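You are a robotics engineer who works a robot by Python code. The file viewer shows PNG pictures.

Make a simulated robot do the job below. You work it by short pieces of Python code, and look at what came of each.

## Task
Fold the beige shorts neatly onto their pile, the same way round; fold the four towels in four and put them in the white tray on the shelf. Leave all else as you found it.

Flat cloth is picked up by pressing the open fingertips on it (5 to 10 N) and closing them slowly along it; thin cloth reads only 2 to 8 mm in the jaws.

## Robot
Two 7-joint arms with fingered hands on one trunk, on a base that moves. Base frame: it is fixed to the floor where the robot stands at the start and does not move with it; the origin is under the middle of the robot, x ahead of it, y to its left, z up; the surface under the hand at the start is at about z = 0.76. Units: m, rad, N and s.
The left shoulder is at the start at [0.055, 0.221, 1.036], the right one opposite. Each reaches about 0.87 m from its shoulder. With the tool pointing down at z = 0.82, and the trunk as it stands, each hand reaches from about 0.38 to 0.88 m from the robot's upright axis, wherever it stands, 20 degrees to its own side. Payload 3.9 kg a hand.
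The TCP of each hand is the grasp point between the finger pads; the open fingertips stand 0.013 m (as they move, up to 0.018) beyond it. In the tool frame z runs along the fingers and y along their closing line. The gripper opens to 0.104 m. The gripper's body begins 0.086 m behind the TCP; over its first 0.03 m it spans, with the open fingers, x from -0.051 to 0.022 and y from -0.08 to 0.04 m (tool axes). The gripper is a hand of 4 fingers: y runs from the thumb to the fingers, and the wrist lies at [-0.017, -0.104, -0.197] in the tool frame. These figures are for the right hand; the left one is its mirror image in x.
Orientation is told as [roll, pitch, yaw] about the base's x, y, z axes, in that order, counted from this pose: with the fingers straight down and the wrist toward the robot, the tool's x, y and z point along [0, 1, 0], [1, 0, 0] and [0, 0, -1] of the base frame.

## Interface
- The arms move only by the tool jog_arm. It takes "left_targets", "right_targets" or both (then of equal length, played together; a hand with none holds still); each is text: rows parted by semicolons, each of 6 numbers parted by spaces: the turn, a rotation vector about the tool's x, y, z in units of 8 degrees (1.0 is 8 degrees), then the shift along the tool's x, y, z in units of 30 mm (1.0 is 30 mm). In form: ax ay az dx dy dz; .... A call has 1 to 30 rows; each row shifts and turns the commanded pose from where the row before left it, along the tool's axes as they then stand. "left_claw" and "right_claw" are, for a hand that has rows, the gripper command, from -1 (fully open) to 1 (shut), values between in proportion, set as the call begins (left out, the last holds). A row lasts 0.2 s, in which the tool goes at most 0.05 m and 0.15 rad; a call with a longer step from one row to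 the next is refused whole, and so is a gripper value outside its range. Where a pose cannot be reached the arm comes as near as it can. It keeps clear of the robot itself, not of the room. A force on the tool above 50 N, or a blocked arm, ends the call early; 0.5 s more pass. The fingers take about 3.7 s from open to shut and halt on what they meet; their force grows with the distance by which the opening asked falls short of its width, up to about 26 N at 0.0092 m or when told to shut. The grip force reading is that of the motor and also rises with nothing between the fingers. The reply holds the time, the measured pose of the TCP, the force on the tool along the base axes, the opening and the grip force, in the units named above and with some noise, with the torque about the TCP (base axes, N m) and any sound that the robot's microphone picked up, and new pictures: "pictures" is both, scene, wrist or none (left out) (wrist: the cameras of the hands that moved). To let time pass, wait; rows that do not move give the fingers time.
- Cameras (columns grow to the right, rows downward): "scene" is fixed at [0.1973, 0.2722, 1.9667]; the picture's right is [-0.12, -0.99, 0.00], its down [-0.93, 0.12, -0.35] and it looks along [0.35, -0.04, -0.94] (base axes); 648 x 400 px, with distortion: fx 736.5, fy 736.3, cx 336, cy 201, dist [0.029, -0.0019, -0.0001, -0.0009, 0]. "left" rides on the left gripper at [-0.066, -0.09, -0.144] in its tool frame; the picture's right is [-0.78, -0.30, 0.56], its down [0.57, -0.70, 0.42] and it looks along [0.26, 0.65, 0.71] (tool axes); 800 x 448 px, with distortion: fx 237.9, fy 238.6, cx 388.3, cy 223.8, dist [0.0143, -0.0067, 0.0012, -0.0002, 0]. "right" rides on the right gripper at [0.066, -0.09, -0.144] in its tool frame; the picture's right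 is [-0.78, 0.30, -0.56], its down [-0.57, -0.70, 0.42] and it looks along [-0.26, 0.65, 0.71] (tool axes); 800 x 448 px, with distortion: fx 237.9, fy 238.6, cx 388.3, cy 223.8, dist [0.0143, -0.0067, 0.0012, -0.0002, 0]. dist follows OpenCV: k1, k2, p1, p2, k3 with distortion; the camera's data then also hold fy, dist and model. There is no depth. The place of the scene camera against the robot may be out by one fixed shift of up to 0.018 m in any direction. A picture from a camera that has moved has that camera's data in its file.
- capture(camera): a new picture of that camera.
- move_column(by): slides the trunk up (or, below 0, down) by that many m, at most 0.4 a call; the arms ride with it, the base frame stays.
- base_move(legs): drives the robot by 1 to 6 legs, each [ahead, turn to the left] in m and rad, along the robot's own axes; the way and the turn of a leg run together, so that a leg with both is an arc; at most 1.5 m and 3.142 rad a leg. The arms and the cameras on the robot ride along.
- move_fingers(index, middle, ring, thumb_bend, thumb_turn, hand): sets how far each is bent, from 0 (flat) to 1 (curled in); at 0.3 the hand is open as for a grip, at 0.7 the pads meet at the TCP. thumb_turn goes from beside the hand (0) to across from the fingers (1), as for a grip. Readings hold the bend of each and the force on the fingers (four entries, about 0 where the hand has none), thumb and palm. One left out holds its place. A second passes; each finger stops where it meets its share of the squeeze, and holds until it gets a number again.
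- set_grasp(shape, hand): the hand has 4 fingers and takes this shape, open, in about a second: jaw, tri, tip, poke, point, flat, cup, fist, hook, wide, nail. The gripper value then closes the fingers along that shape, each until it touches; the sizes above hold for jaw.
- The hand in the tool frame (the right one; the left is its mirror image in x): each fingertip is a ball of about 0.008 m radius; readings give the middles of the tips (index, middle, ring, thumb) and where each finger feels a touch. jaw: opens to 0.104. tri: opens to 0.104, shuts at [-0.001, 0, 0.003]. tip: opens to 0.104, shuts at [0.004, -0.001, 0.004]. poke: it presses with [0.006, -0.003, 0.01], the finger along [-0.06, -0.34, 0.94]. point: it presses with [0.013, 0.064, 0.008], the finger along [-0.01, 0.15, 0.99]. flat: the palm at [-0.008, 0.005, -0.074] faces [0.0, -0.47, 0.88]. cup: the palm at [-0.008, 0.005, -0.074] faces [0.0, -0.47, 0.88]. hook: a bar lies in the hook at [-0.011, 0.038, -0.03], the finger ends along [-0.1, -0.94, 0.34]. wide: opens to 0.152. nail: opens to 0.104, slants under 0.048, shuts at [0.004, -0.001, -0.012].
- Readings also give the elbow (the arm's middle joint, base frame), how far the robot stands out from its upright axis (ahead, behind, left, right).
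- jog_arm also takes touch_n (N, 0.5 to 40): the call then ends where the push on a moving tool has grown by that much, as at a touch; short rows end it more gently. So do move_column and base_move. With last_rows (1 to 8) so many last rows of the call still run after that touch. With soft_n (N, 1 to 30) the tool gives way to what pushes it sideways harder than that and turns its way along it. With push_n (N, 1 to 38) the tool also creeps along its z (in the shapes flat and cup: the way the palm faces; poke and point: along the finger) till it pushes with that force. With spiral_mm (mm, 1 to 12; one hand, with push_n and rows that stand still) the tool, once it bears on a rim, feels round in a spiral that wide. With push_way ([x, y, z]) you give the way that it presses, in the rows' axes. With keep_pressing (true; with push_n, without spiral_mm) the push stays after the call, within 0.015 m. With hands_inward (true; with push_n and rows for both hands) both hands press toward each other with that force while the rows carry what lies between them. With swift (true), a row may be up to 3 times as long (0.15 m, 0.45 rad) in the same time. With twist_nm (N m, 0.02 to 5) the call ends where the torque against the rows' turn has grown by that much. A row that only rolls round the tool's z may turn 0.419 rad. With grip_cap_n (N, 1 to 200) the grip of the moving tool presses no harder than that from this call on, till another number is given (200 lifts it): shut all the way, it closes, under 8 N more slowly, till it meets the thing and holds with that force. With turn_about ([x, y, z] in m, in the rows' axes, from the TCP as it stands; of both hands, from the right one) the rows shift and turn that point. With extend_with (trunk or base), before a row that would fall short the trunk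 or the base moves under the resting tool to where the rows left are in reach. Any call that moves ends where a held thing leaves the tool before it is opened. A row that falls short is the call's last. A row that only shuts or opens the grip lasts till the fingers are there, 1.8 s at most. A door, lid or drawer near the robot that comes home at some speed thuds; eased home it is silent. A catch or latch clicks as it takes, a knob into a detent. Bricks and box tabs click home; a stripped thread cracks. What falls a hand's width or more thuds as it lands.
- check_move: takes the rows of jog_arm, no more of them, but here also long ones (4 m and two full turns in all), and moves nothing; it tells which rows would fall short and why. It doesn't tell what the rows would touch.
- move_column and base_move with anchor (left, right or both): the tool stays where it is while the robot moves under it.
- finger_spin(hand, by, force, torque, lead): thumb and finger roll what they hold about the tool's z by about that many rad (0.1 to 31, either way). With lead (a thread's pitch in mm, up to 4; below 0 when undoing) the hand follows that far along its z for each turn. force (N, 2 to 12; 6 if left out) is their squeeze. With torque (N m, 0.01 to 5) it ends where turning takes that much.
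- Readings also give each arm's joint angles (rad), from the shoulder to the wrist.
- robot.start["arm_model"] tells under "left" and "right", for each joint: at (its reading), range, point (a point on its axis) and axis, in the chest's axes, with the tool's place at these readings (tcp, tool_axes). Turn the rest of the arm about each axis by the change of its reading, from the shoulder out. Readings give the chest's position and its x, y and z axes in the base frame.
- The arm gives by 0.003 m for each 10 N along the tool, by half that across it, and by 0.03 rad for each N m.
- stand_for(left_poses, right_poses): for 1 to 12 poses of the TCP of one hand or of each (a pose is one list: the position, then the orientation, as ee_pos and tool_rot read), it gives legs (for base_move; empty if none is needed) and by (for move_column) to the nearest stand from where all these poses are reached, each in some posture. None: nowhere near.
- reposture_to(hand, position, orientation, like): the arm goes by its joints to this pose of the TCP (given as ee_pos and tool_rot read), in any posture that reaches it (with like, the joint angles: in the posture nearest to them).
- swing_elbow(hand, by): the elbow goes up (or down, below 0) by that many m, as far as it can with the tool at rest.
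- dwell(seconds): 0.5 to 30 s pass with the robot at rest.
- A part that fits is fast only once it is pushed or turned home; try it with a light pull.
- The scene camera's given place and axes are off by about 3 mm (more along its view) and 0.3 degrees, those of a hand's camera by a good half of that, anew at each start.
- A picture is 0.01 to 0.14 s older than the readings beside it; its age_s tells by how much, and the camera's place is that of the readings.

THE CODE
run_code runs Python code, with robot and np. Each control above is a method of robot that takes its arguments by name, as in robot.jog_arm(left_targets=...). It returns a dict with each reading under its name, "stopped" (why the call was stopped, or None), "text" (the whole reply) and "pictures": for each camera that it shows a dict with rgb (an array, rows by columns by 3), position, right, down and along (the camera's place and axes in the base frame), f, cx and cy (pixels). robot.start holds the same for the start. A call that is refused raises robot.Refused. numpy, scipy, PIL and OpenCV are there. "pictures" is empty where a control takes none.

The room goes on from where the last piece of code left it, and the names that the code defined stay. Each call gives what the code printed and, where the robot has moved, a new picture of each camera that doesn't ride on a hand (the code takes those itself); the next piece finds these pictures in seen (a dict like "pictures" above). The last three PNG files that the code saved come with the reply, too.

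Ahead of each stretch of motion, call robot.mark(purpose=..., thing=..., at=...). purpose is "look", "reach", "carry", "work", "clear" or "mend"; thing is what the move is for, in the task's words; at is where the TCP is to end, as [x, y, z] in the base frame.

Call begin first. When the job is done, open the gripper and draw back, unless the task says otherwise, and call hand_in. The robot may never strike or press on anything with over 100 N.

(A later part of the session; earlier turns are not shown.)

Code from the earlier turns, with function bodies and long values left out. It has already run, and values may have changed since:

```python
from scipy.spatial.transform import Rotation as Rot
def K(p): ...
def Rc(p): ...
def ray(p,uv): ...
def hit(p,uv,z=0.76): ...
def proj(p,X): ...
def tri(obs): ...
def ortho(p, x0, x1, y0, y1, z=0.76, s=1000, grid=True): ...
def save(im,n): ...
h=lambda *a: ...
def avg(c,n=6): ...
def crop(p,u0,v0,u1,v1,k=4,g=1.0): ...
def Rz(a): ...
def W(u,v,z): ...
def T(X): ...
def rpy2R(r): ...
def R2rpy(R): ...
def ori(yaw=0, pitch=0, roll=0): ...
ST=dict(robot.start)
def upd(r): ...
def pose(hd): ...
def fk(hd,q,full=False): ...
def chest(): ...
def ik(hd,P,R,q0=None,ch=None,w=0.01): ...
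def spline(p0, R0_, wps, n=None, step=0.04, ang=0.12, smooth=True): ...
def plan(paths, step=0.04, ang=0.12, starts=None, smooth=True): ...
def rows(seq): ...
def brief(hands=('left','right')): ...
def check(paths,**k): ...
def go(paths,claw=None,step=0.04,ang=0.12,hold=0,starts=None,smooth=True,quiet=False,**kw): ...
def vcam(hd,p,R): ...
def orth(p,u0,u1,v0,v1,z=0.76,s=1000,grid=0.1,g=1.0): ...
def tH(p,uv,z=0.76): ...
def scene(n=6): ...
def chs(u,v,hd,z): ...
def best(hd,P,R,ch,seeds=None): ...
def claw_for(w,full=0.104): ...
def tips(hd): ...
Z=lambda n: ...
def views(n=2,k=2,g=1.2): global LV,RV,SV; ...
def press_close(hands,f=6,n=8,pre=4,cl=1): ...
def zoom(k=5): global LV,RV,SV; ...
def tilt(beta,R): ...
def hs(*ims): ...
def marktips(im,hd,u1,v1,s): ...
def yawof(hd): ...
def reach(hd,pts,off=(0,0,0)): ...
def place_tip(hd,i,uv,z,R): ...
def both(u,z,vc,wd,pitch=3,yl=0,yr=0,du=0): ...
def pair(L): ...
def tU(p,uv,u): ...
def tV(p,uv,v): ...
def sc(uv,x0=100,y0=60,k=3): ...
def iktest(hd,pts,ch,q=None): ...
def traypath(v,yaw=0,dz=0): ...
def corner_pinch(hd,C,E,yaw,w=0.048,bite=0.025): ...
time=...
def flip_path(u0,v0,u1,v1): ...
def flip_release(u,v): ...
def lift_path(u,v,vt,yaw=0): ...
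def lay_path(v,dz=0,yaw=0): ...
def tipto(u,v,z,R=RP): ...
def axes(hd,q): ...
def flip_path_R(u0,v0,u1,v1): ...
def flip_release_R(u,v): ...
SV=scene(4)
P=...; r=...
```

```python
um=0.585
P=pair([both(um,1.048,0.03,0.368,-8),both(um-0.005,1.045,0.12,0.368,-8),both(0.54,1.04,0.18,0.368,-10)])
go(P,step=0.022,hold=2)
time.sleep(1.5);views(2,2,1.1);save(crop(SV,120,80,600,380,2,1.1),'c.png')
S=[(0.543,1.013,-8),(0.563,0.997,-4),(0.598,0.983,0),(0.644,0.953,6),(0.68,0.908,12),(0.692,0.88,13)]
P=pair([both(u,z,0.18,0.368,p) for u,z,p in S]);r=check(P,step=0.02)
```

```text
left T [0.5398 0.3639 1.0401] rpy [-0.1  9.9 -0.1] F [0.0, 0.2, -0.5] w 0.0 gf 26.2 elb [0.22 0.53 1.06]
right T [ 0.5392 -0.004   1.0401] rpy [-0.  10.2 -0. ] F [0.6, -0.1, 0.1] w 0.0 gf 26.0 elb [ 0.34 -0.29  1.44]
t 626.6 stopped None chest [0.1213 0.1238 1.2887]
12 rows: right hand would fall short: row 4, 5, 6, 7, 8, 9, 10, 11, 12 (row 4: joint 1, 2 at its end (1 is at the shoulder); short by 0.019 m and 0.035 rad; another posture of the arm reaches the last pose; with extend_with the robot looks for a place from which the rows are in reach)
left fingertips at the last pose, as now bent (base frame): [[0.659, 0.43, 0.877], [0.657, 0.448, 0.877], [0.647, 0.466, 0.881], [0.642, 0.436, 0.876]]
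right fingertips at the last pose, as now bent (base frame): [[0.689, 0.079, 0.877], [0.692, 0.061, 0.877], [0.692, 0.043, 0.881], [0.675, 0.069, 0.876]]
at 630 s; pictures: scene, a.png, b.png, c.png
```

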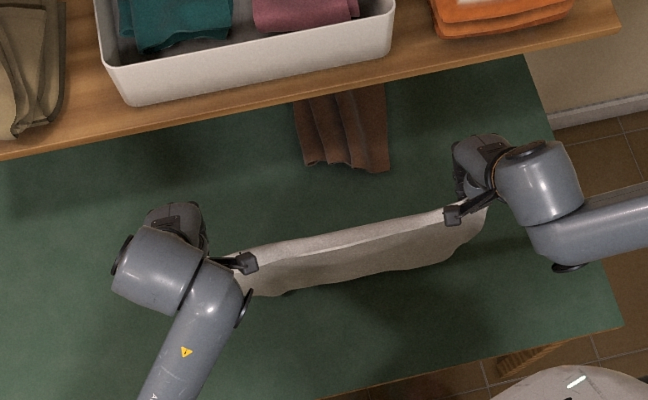

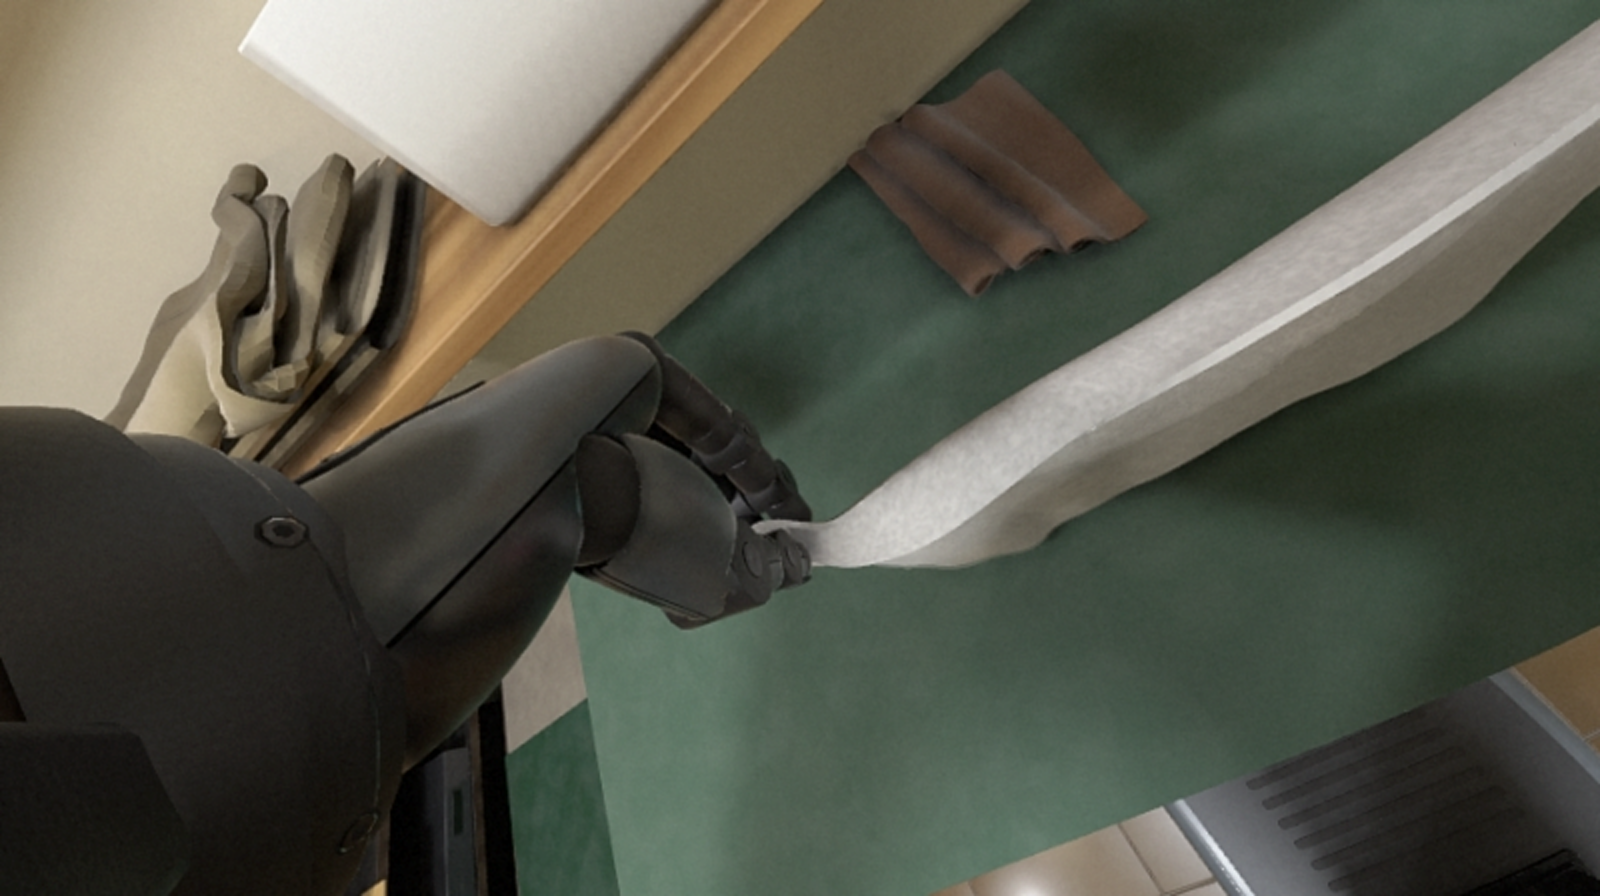

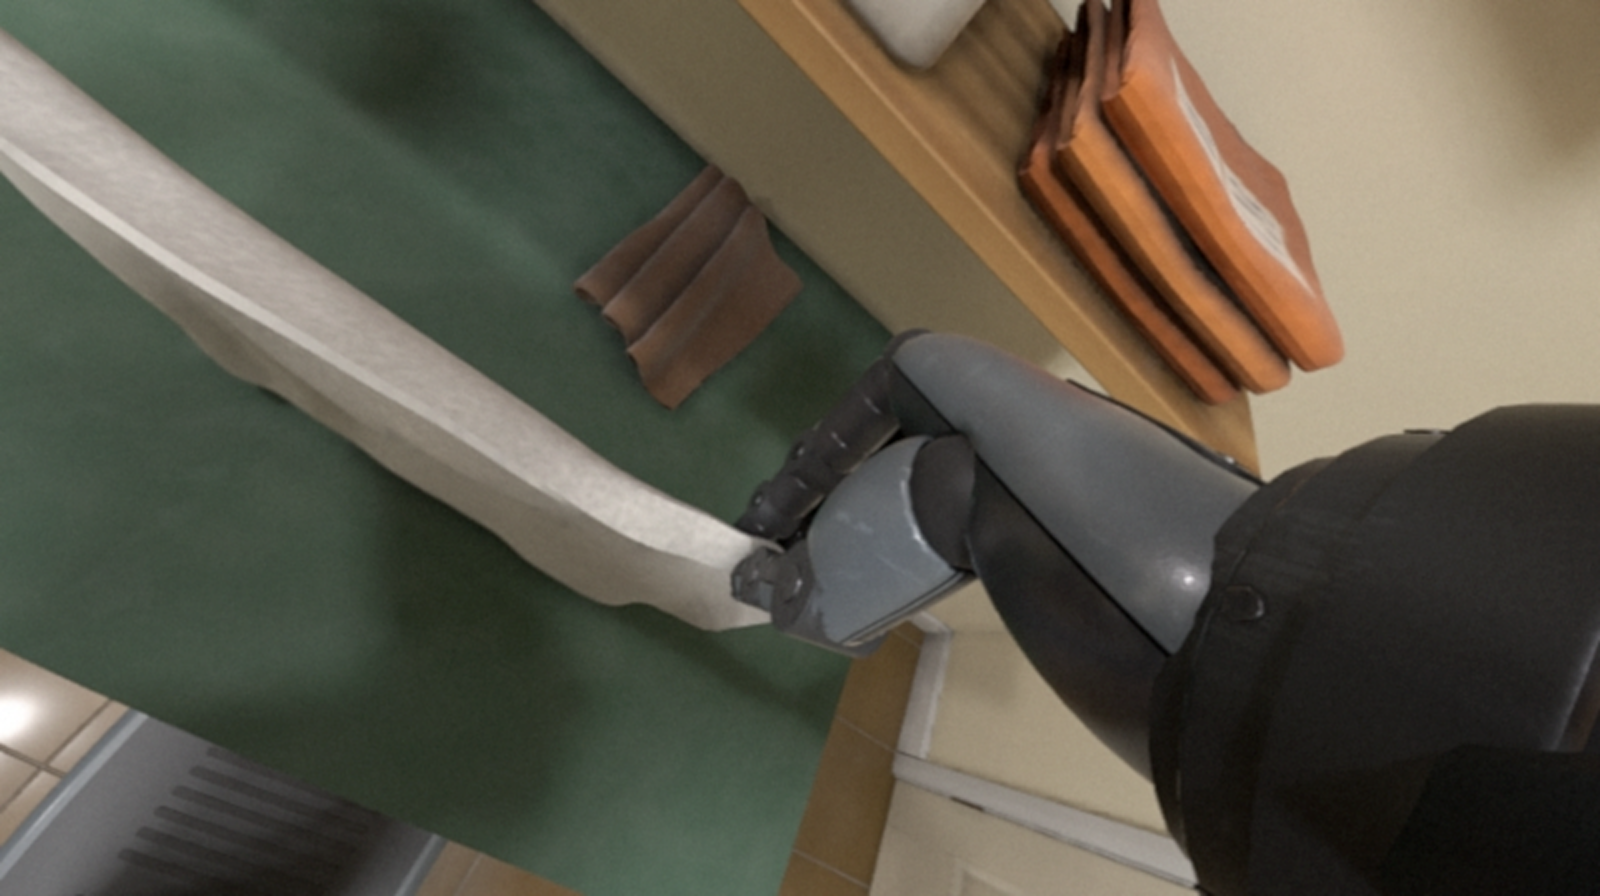

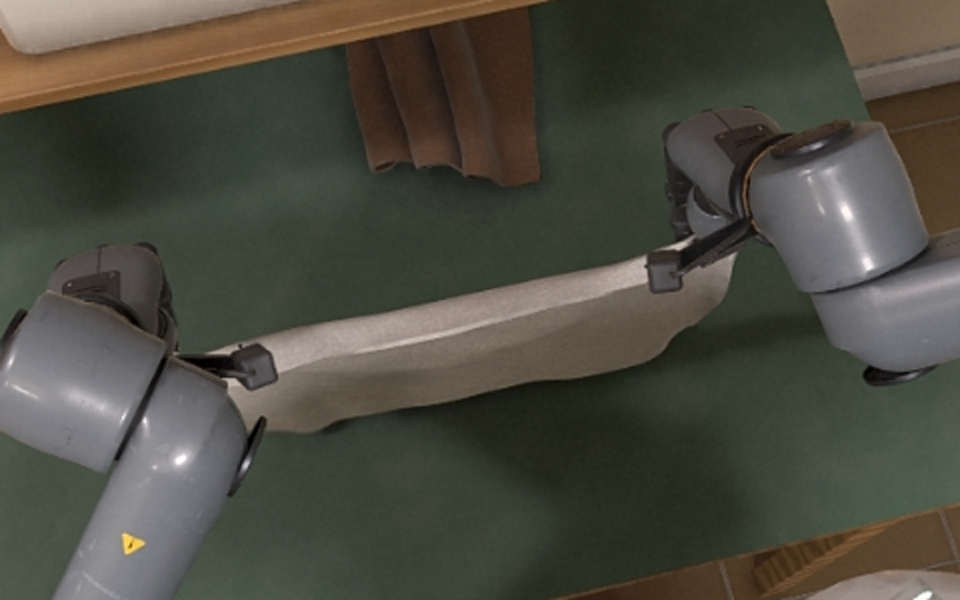

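```python
r=upd(robot.swing_elbow(hand='right',by=-0.38));brief(['left','right']);print(r['text'][:300])
print(ST['right_joint angles'])
S=[(0.543,1.06,-10),(0.541,1.035,-9),(0.563,1.012,-4),(0.598,0.995,0),(0.644,0.962,6),(0.68,0.915,12),(0.692,0.885,13)]
P=pair([both(u,z,0.18,0.37,p) for u,z,p in S]);r=check(P,step=0.02)
views(2,2,1.1)
```

```text
left T [0.5399 0.3638 1.04  ] rpy [ 0.   9.9 -0.1] F [0.1, 0.1, -0.7] w 0.0 gf 26.1 elb [0.22 0.53 1.06]
right T [ 0.5391 -0.0038  1.0414] rpy [-0.  10.2  0.1] F [1.1, 0.0, -0.4] w 0.0 gf 26.2 elb [ 0.34 -0.3   1.42]
t 630.5 stopped None chest [0.1213 0.1238 1.288 ]
time: 630.5
left_ee_pos: [0.4975, 0.42, 1.04]
left_tool_rot: [0.0, 0.173, 0.107]
left_wrist_force: [0.1, 0.1, -0.7]
left_wrist_torque: [-0.08, -0.02, -0.01]
left_gripper_width: 0.0
left_gripper_force: 26.1
left_shape: jaw
left_bend: [0.68, 0.69, 0.71, 0.71, 1.0]
left_finger forces: [0.1, 0.1, 0.1, 0
[-1.155, 2.398, 0.967, 2.505, 0.988, -0.967, 1.733]
14 rows: right hand would fall short: row 6, 7, 8, 9, 10, 11, 12, 13, 14 (row 6: joint 1, 2 at its end (1 is at the shoulder); short by 0.014 m and 0.017 rad; another posture of the arm reaches the last pose; with extend_with the robot looks for a place from which the rows are in reach)
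left fingertips at the last pose, as now bent (base frame): [[0.659, 0.43, 0.882], [0.657, 0.449, 0.882], [0.647, 0.467, 0.886], [0.642, 0.436, 0.881]]
right fingertips at the last pose, as now bent (base frame): [[0.69, 0.078, 0.881], [0.692, 0.06, 0.88], [0.692, 0.042, 0.885], [0.676, 0.068, 0.88]]
at 631 s; pictures: scene, a.png, b.png
```

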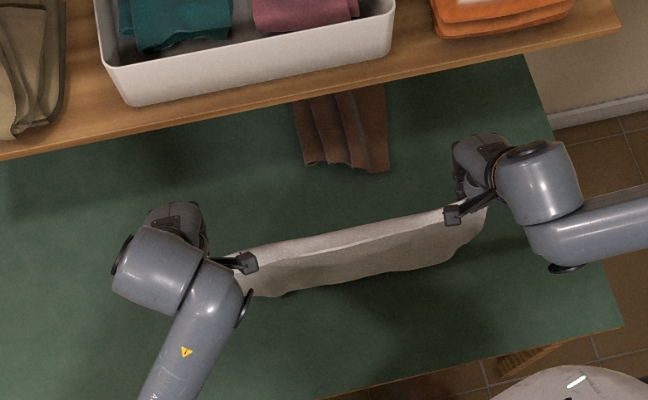

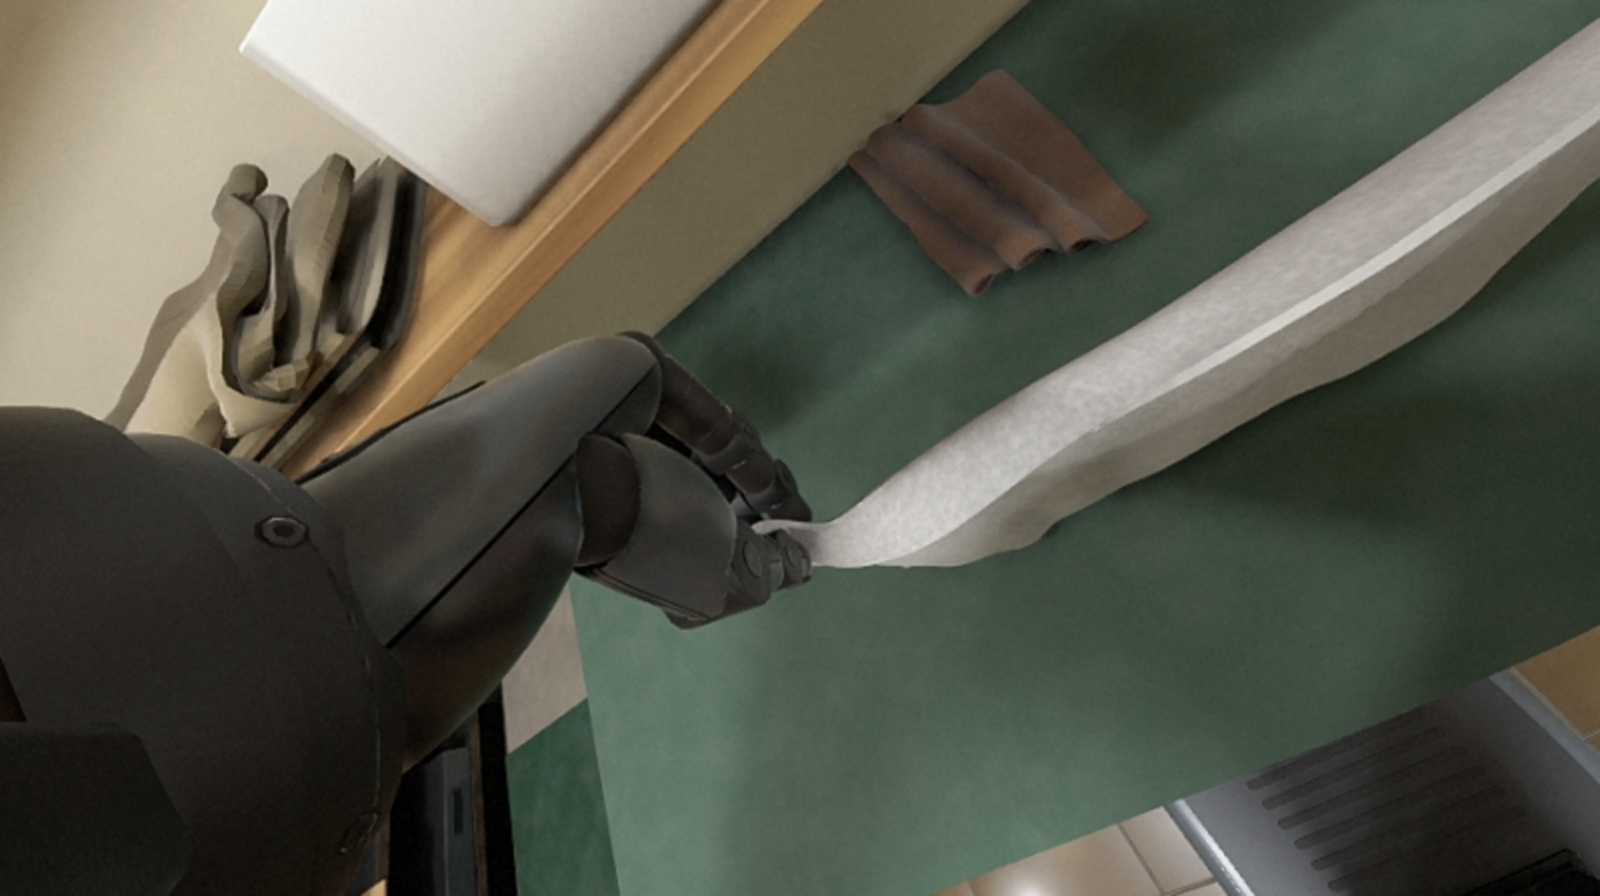

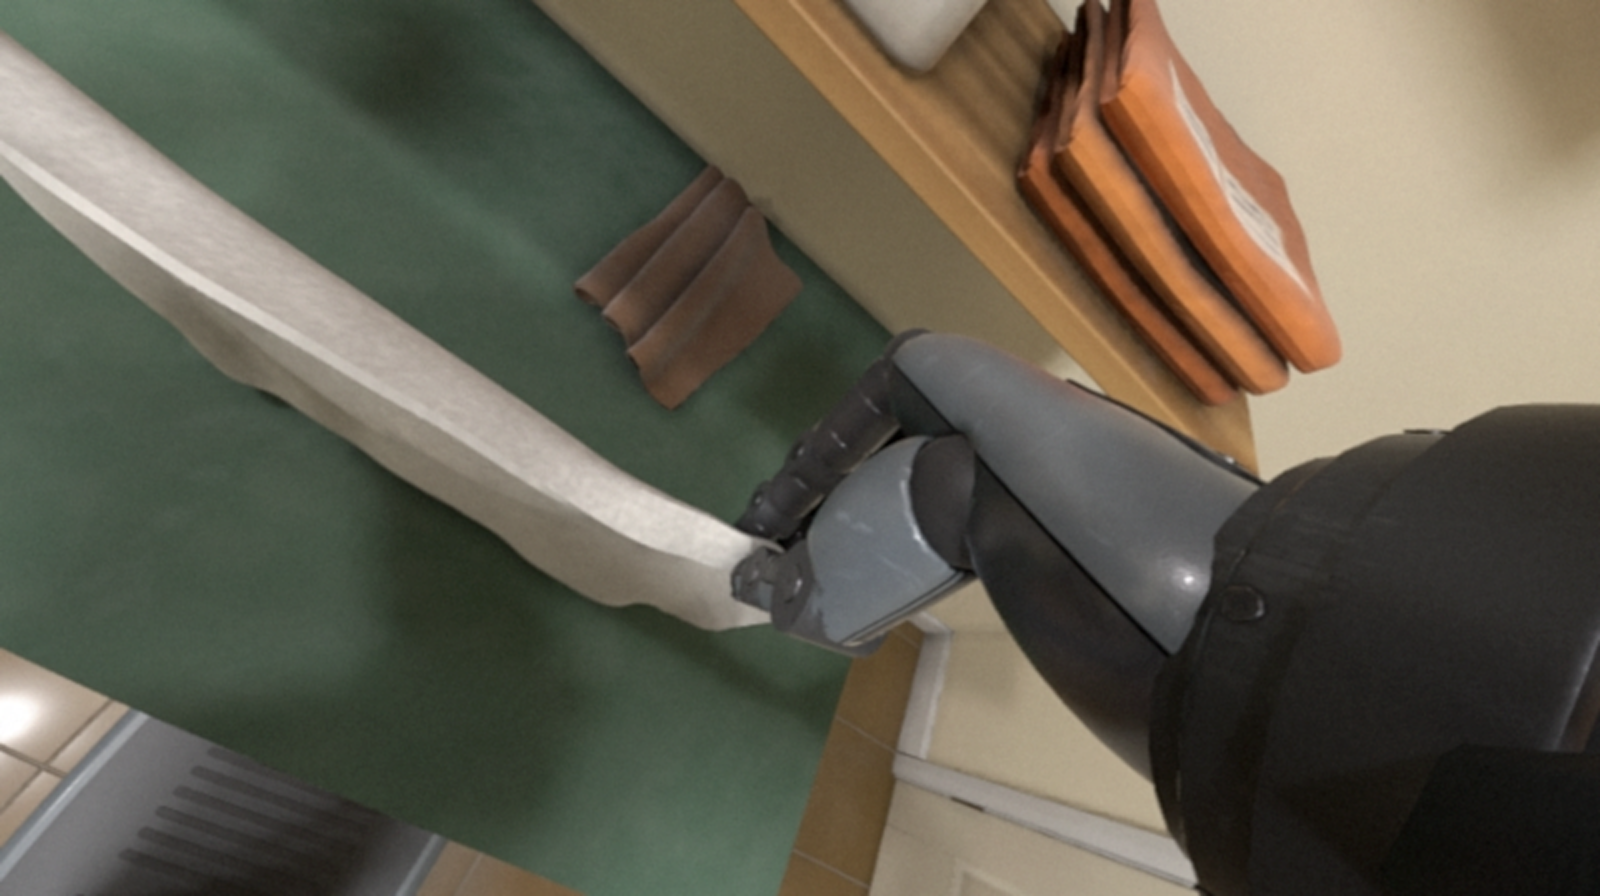

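```python
def trace(hd,p,R,q0,sgn,n=400,ds=0.03):
    c,C=chest();Pc=C.T@(W(*p)-c);Rc_=C.T@R
    def f(q):
        a,r=fk(hd,q);return np.r_[(a-Pc)*5,Rot.from_matrix(r@Rc_.T).as_rotvec()]
    def J(q): return np.array([(f(q+1e-5*e)-f(q))/1e-5 for e in np.eye(7)]).T
    q=np.array(q0,float)
    for _ in range(60): q=q-np.clip(np.linalg.pinv(J(q))@f(q),-0.05,0.05)
    out=[];prev=None
    for i in range(n):
        Jq=J(q);nv=np.linalg.svd(Jq)[2][-1]
        el=lambda q:T(fk(hd,q,True)[2][3]@C.T+c)
        if prev is None: nv*=np.sign((el(q+1e-3*nv)-el(q))[2])*sgn
        elif nv@prev<0: nv=-nv
        prev=nv;q=q+ds*nv;q=q-np.linalg.pinv(Jq)@f(q)
        out.append((q.copy(),el(q)))
        if out[-1][1][2]<1.1: break
    return out
qn=ST['right_joint angles']
for p,R in [((0.54,-0.004,1.04),ori(0,-10)),((0.60,-0.004,1.04),ori(0,-10)),((0.56,-0.08,1.04),ori(0,-10)),((0.565,-0.14,1.05),ori(0,-6)),((0.565,-0.215,1.046),ori(0,-4)),((0.54,-0.004,1.04),ori(35,-10)),((0.54,-0.004,1.04),ori(50,0))]:
    o=trace('right',p,R,qn,-1,n=250,ds=0.04);Q=np.array([a for a,b in o])
    print(p,len(o),'min',Q.min(0).round(2),'max',Q.max(0).round(2),'end elb',o[-1][1].round(2))
```

```text
(0.54, -0.004, 1.04) 76 min [-3.    2.34  0.99  2.45  0.31 -1.77  0.94] max [-1.19  3.05  2.56  2.5   0.97 -0.98  1.73] end elb [ 0.26 -0.25  1.1 ]
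(0.6, -0.004, 1.04) 74 min [-2.86  2.44  1.02  2.24  0.36 -1.75  0.85] max [-1.2   3.14  2.61  2.29  1.08 -0.9   1.63] end elb [ 0.3  -0.23  1.1 ]
(0.56, -0.08, 1.04) 92 min [-3.16  2.13  0.84  2.43  0.41 -1.7   0.7 ] max [-1.12  3.05  2.84  2.46  0.99 -0.88  1.48] end elb [ 0.22 -0.26  1.1 ]
(0.565, -0.14, 1.05) 120 min [-3.39  1.94  0.67  2.45  0.46 -1.6   0.53] max [-0.99  3.07  3.07  2.51  0.93 -0.85  1.29] end elb [ 0.19 -0.26  1.1 ]
(0.565, -0.215, 1.046) 41 min [-0.95  0.82  0.17  2.42  0.71 -1.53  0.47] max [-0.22  1.69  0.6   2.45  0.96 -0.83  0.98] end elb [ 0.17 -0.31  1.1 ]
(0.54, -0.004, 1.04) 96 min [-3.06  2.26  0.61  2.44  0.61 -1.63  0.28] max [-0.82  3.07  2.73  2.47  1.13 -0.5   1.09] end elb [ 0.25 -0.25  1.1 ]
(0.54, -0.004, 1.04) 109 min [-3.21  2.15  0.43  2.46  0.78 -1.42 -0.06] max [-0.79  3.05  2.87  2.5   1.03 -0.23  0.97] end elb [ 0.21 -0.26  1.1 ]
at 631 s; pictures: none, as the robot has not moved
```

```python
robot.mark(purpose='mend',thing='white towel',at=list(W(0.575,-0.225,1.065)))
P=pair([both(0.58,1.06,0.12,0.37,-8),both(0.588,1.065,0.03,0.37,-8),both(0.575,1.065,-0.04,0.37,-5)])
r=check(P,step=0.025)
if 'every row' in r['text']:
    go(P,step=0.025);print(ST['right_joint angles'])
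    o=trace('right',tuple(T(pose('right')[0])),pose('right')[1],ST['right_joint angles'],-1,n=250,ds=0.04);Q=np.array([a for a,b in o]);print(Q.min(0).round(2),Q.max(0).round(2))
    if Q[:,0].min()>-1.13:
        r=upd(robot.swing_elbow(hand='right',by=-(T(np.array(ST['right_elbow']))[2]-1.08)));brief(['right']);print(ST['right_joint angles'])
```

```text
10 rows: every row is in reach
left fingertips at the last pose, as now bent (base frame): [[0.565, 0.199, 1.06], [0.563, 0.218, 1.06], [0.554, 0.236, 1.066], [0.549, 0.205, 1.064]]
right fingertips at the last pose, as now bent (base frame): [[0.595, -0.154, 1.06], [0.597, -0.172, 1.059], [0.599, -0.19, 1.064], [0.582, -0.164, 1.064]]
left T [0.5751 0.1453 1.0652] rpy [-0.2  5.1  0.1] F [0.0, -0.1, -1.0] w 0.0 gf 26.2 elb [0.37 0.42 1.07]
right T [ 0.5746 -0.2253  1.0639] rpy [-0.1  4.7 -0. ] F [0.7, 0.7, -0.1] w 0.0 gf 26.1 elb [ 0.17 -0.38  1.33]
t 633.6 stopped None chest [0.1216 0.1244 1.2892]
[-0.826, 1.655, 0.569, 2.389, 1.075, -0.901, 0.874]
[-0.8   0.84  0.21  2.39  0.77 -1.58  0.45] [-0.16  1.65  0.54  2.41  1.07 -0.91  0.87]
right T [ 0.5746 -0.2252  1.0641] rpy [-0.3  4.7 -0.1] F [1.0, 1.6, -0.3] w 0.0 gf 25.8 elb [ 0.2  -0.3   1.08]
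t 636.0 stopped None chest [0.1212 0.1238 1.2887]
[-0.124, 0.761, 0.211, 2.4, 0.721, -1.642, 0.408]
at 636 s; pictures: scene
```

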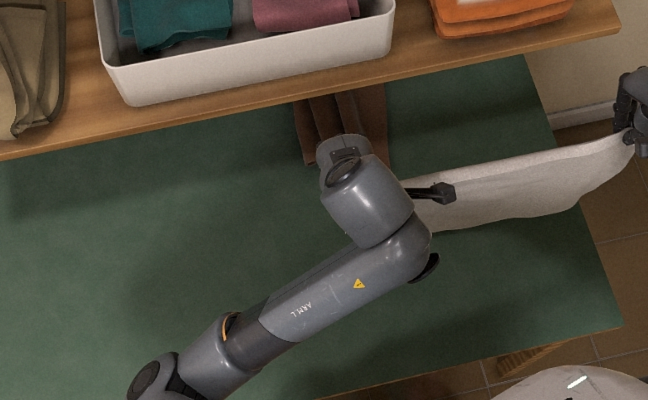

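```python
robot.mark(purpose='carry',thing='white towel',at=list(W(0.545,-0.005,1.055)))
P=pair([both(0.585,1.065,0.03,0.37,-7),both(0.575,1.062,0.12,0.37,-8),both(0.546,1.055,0.18,0.37,-10)])
r=check(P,step=0.022)
if 'every row' in r['text']:
    go(P,step=0.022,hold=2)
    time.sleep(2);views(2,2,1.1);save(crop(SV,120,80,600,380,2,1.1),'c.png')
```

```text
11 rows: every row is in reach
left fingertips at the last pose, as now bent (base frame): [[0.513, 0.415, 1.049], [0.51, 0.434, 1.049], [0.502, 0.452, 1.055], [0.496, 0.421, 1.054]]
right fingertips at the last pose, as now bent (base frame): [[0.543, 0.062, 1.052], [0.544, 0.044, 1.051], [0.546, 0.026, 1.056], [0.529, 0.052, 1.057]]
left T [0.5459 0.3647 1.0555] rpy [ 0.1 10.2 -0.1] F [0.2, -0.4, -0.4] w 0.0 gf 26.6 elb [0.23 0.53 1.07]
right T [ 0.5452 -0.005   1.056 ] rpy [ 0.3 10.2 -0.1] F [1.1, 0.8, 0.0] w 0.0 gf 26.2 elb [ 0.31 -0.25  1.07]
t 639.0 stopped None chest [0.1212 0.124  1.2888]
at 642 s; pictures: scene, a.png, b.png, c.png
```

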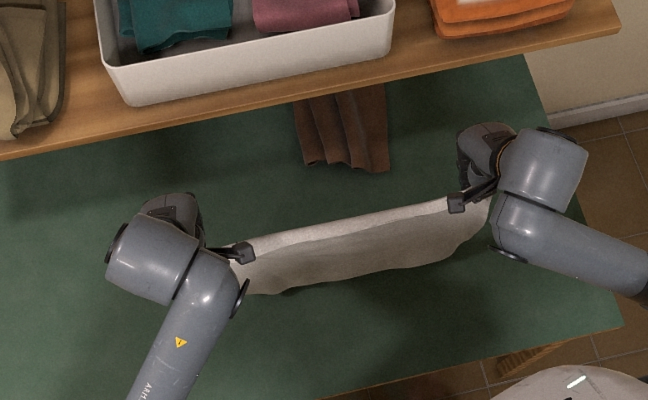

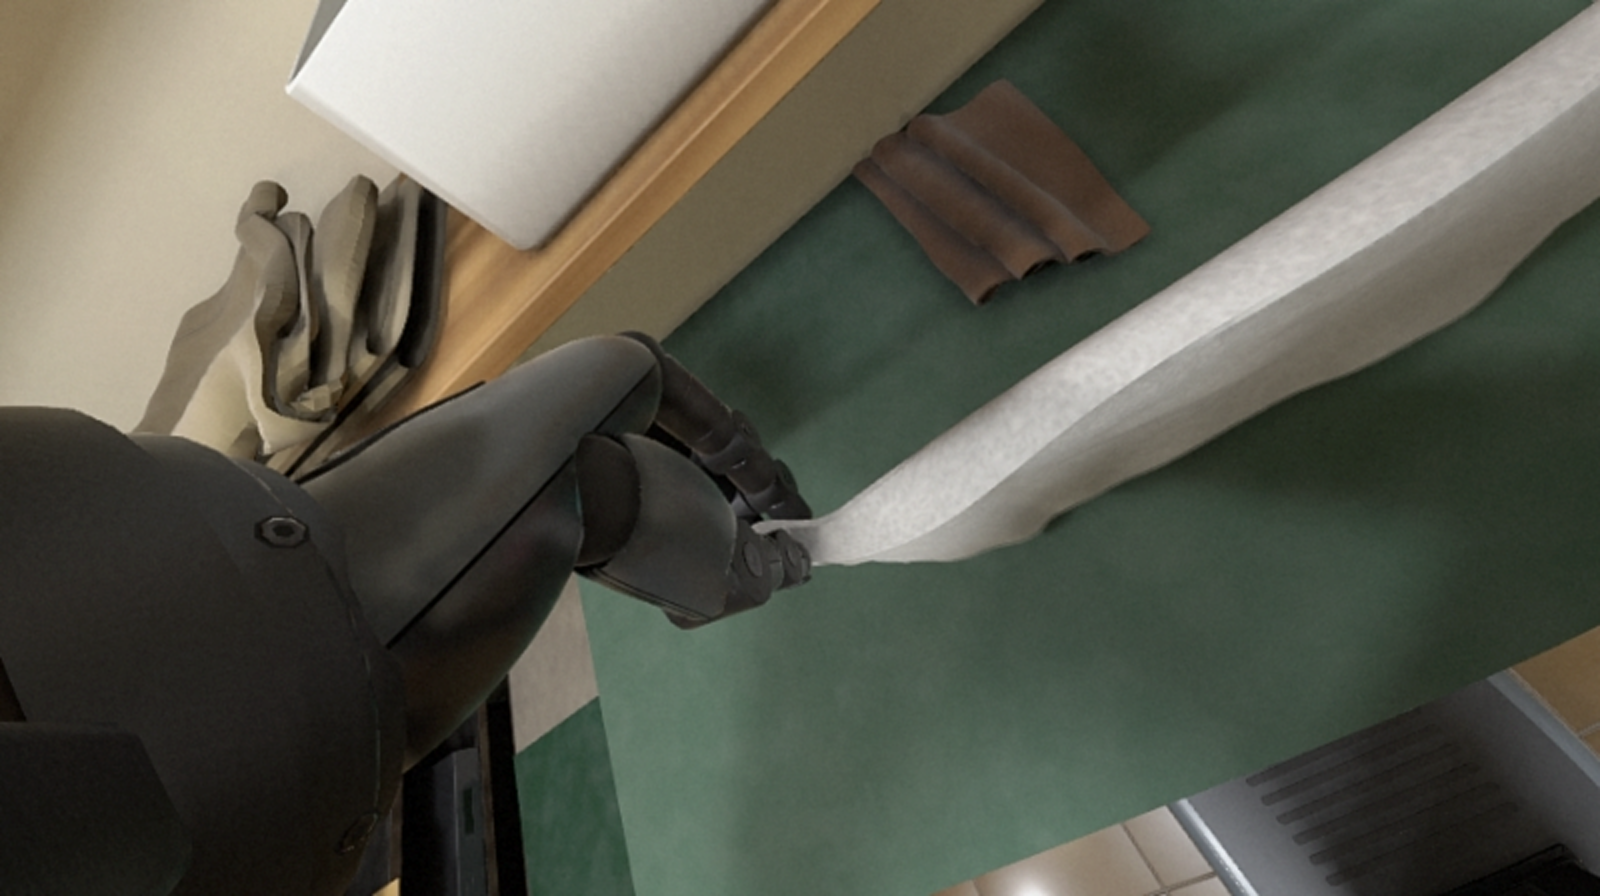

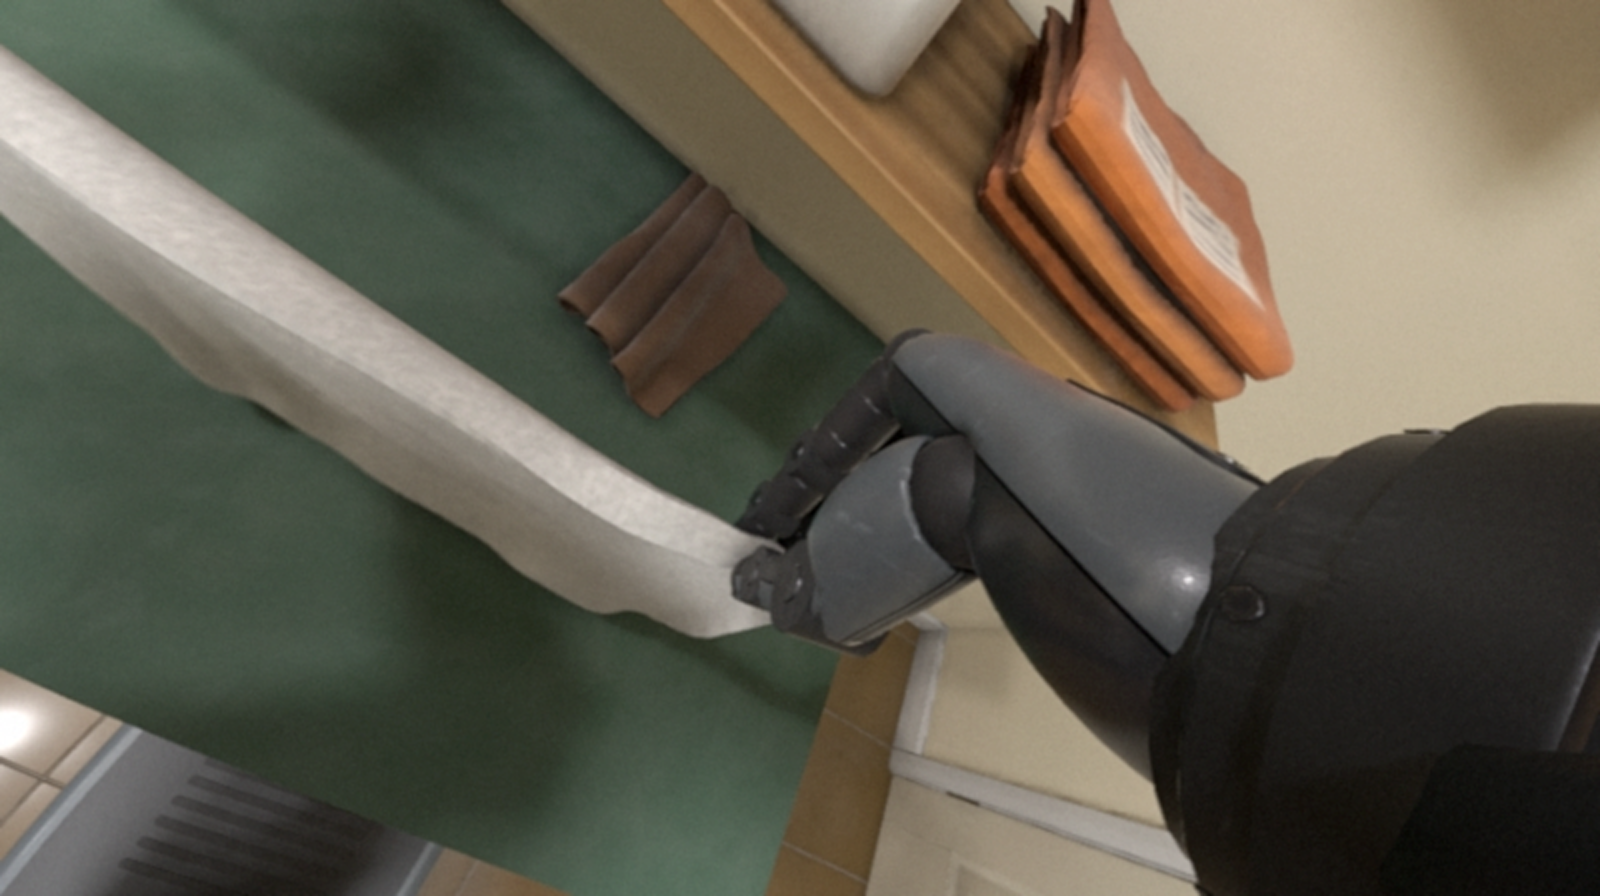

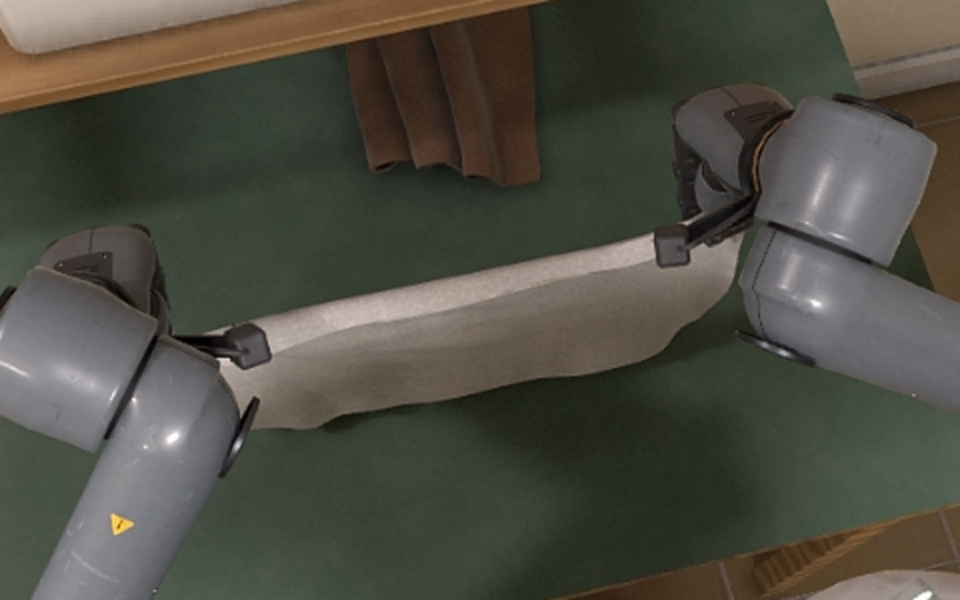

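```python
robot.mark(purpose='work',thing='white towel',at=list(W(0.70,-0.005,0.885)))
S=[(0.548,1.04,-9),(0.572,1.022,-4),(0.61,1.005,3),(0.652,0.968,11),(0.688,0.918,15),(0.70,0.887,15)]
P=pair([both(u,z,0.18,0.37,p) for u,z,p in S]);r=check(P,step=0.02)
if 'every row' in r['text']:
    go(P,step=0.02)
    views(3,2,1.1);save(orth(SV,0.40,0.80,-0.15,0.50,0.763,1700,0.05,1.1),'c.png')
```

```text
12 rows: every row is in reach
left fingertips at the last pose, as now bent (base frame): [[0.668, 0.432, 0.885], [0.665, 0.451, 0.885], [0.656, 0.469, 0.888], [0.651, 0.438, 0.883]]
right fingertips at the last pose, as now bent (base frame): [[0.699, 0.079, 0.884], [0.7, 0.061, 0.883], [0.7, 0.043, 0.887], [0.684, 0.069, 0.882]]
left T [0.7004 0.3648 0.8867] rpy [ -0.3 -14.9   0.1] F [0.1, 0.1, -0.6] w 0.0 gf 26.4 elb [0.22 0.48 1.03]
right T [ 0.7001 -0.0038  0.888 ] rpy [ -0.  -14.8   0.1] F [0.8, 0.3, 0.1] w 0.0 gf 25.6 elb [ 0.28 -0.24  1.05]
t 644.5 stopped None chest [0.1207 0.1239 1.2891]
at 645 s; pictures: scene, a.png, b.png, c.png
```

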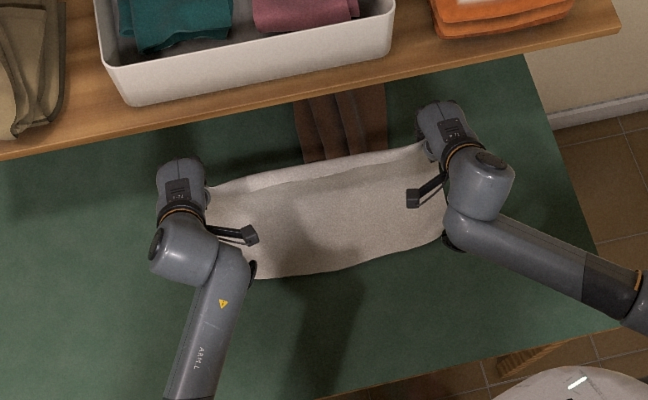

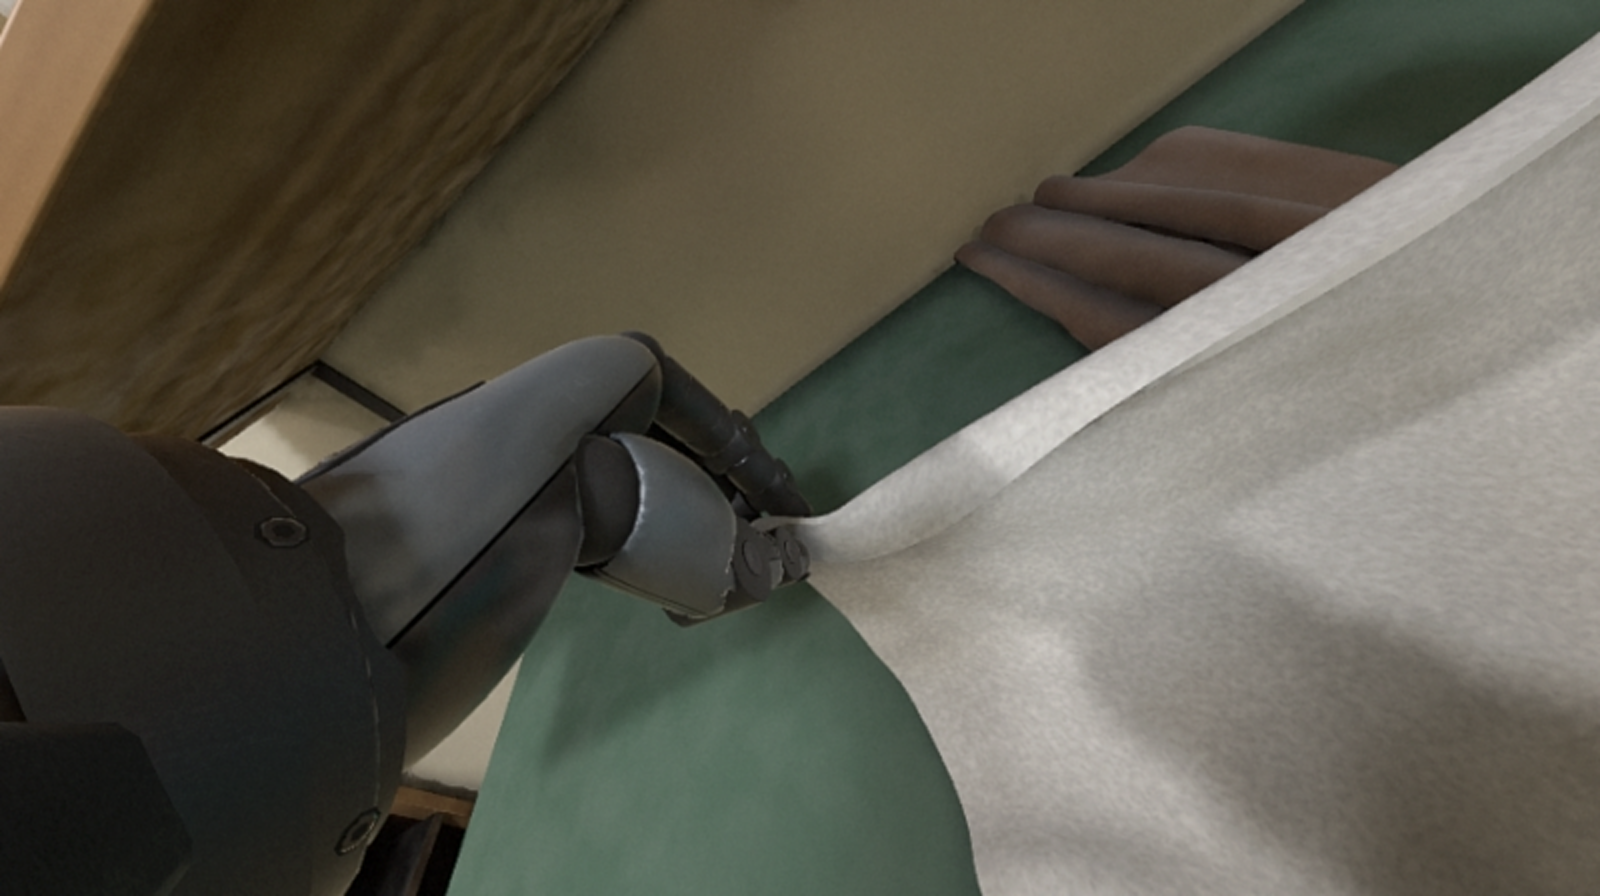

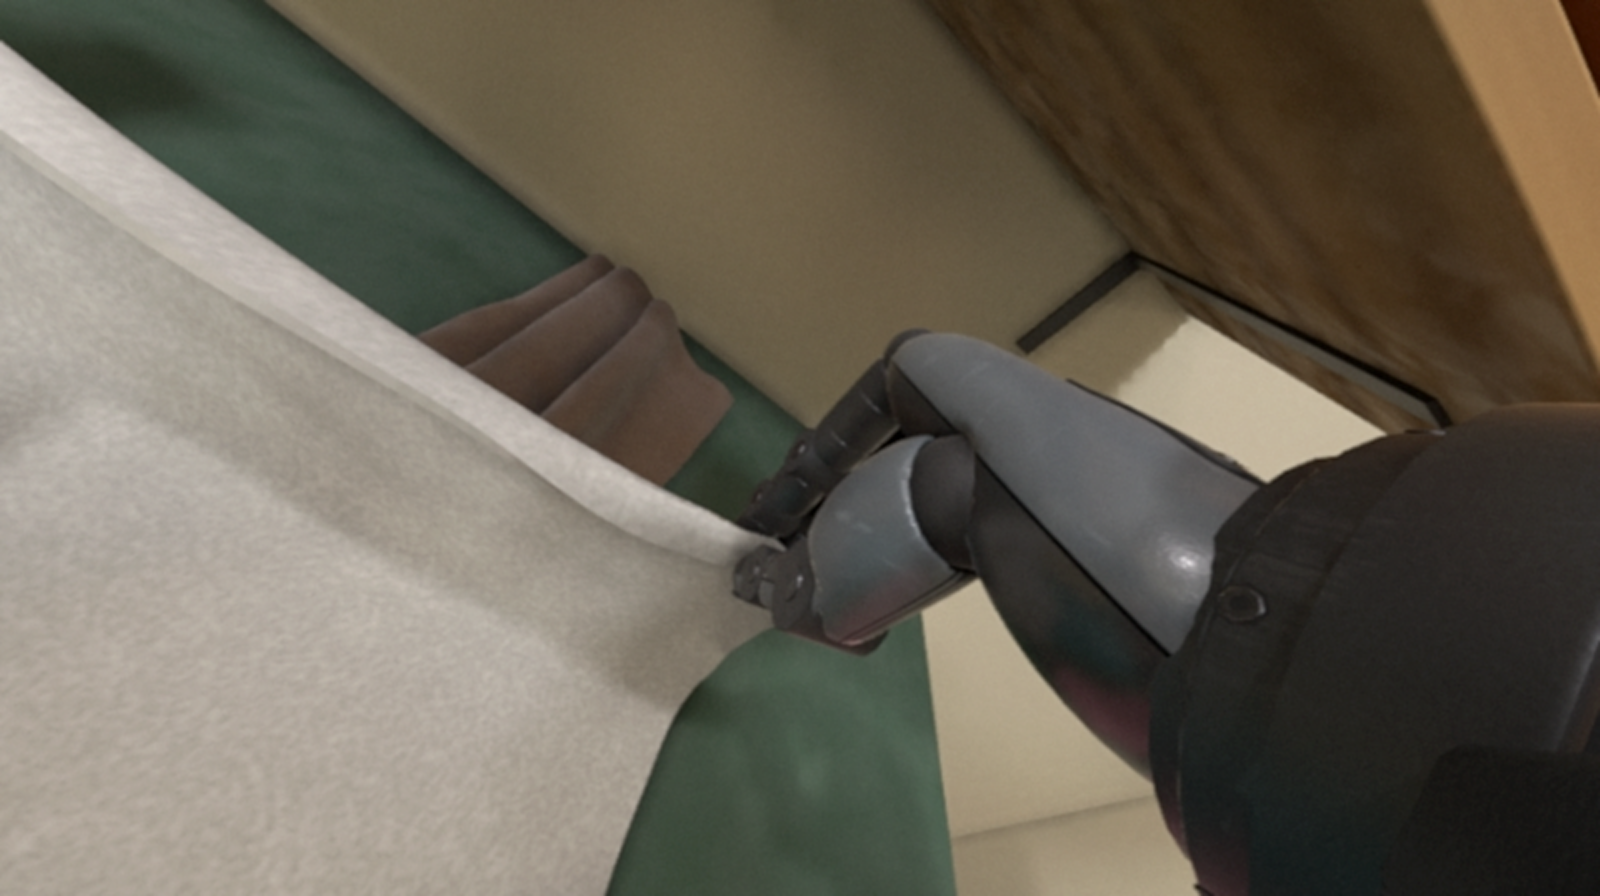

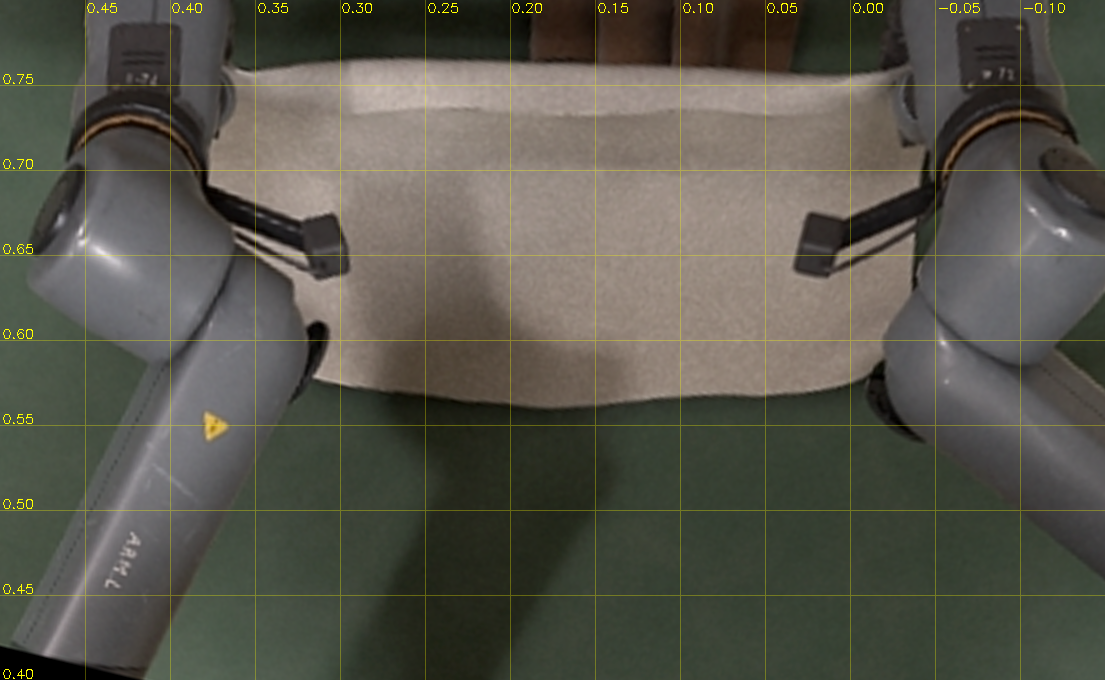

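```python
S=[(0.675,0.878,11),(0.645,0.862,7)]
P=pair([both(u,z,0.18,0.37,p) for u,z,p in S])
robot.mark(purpose='work',thing='white towel',at=list(W(0.58,-0.005,0.797)))
go(P,step=0.02)
views(3,2,1.1);save(orth(SV,0.40,0.80,-0.15,0.50,0.763,1700,0.05,1.1),'c.png')
```

```text
left T [0.6454 0.3655 0.8623] rpy [ 0.1 -7.6  0.1] F [0.4, -0.4, -0.4] w 0.0 gf 25.9 elb [0.19 0.49 1.04]
right T [ 0.6445 -0.005   0.8616] rpy [-0.2 -7.2  0.1] F [0.6, 0.5, -0.3] w 0.0 gf 25.8 elb [ 0.26 -0.25  1.05]
t 645.7 stopped None chest [0.1205 0.1242 1.289 ]
at 646 s; pictures: scene, a.png, b.png, c.png
```

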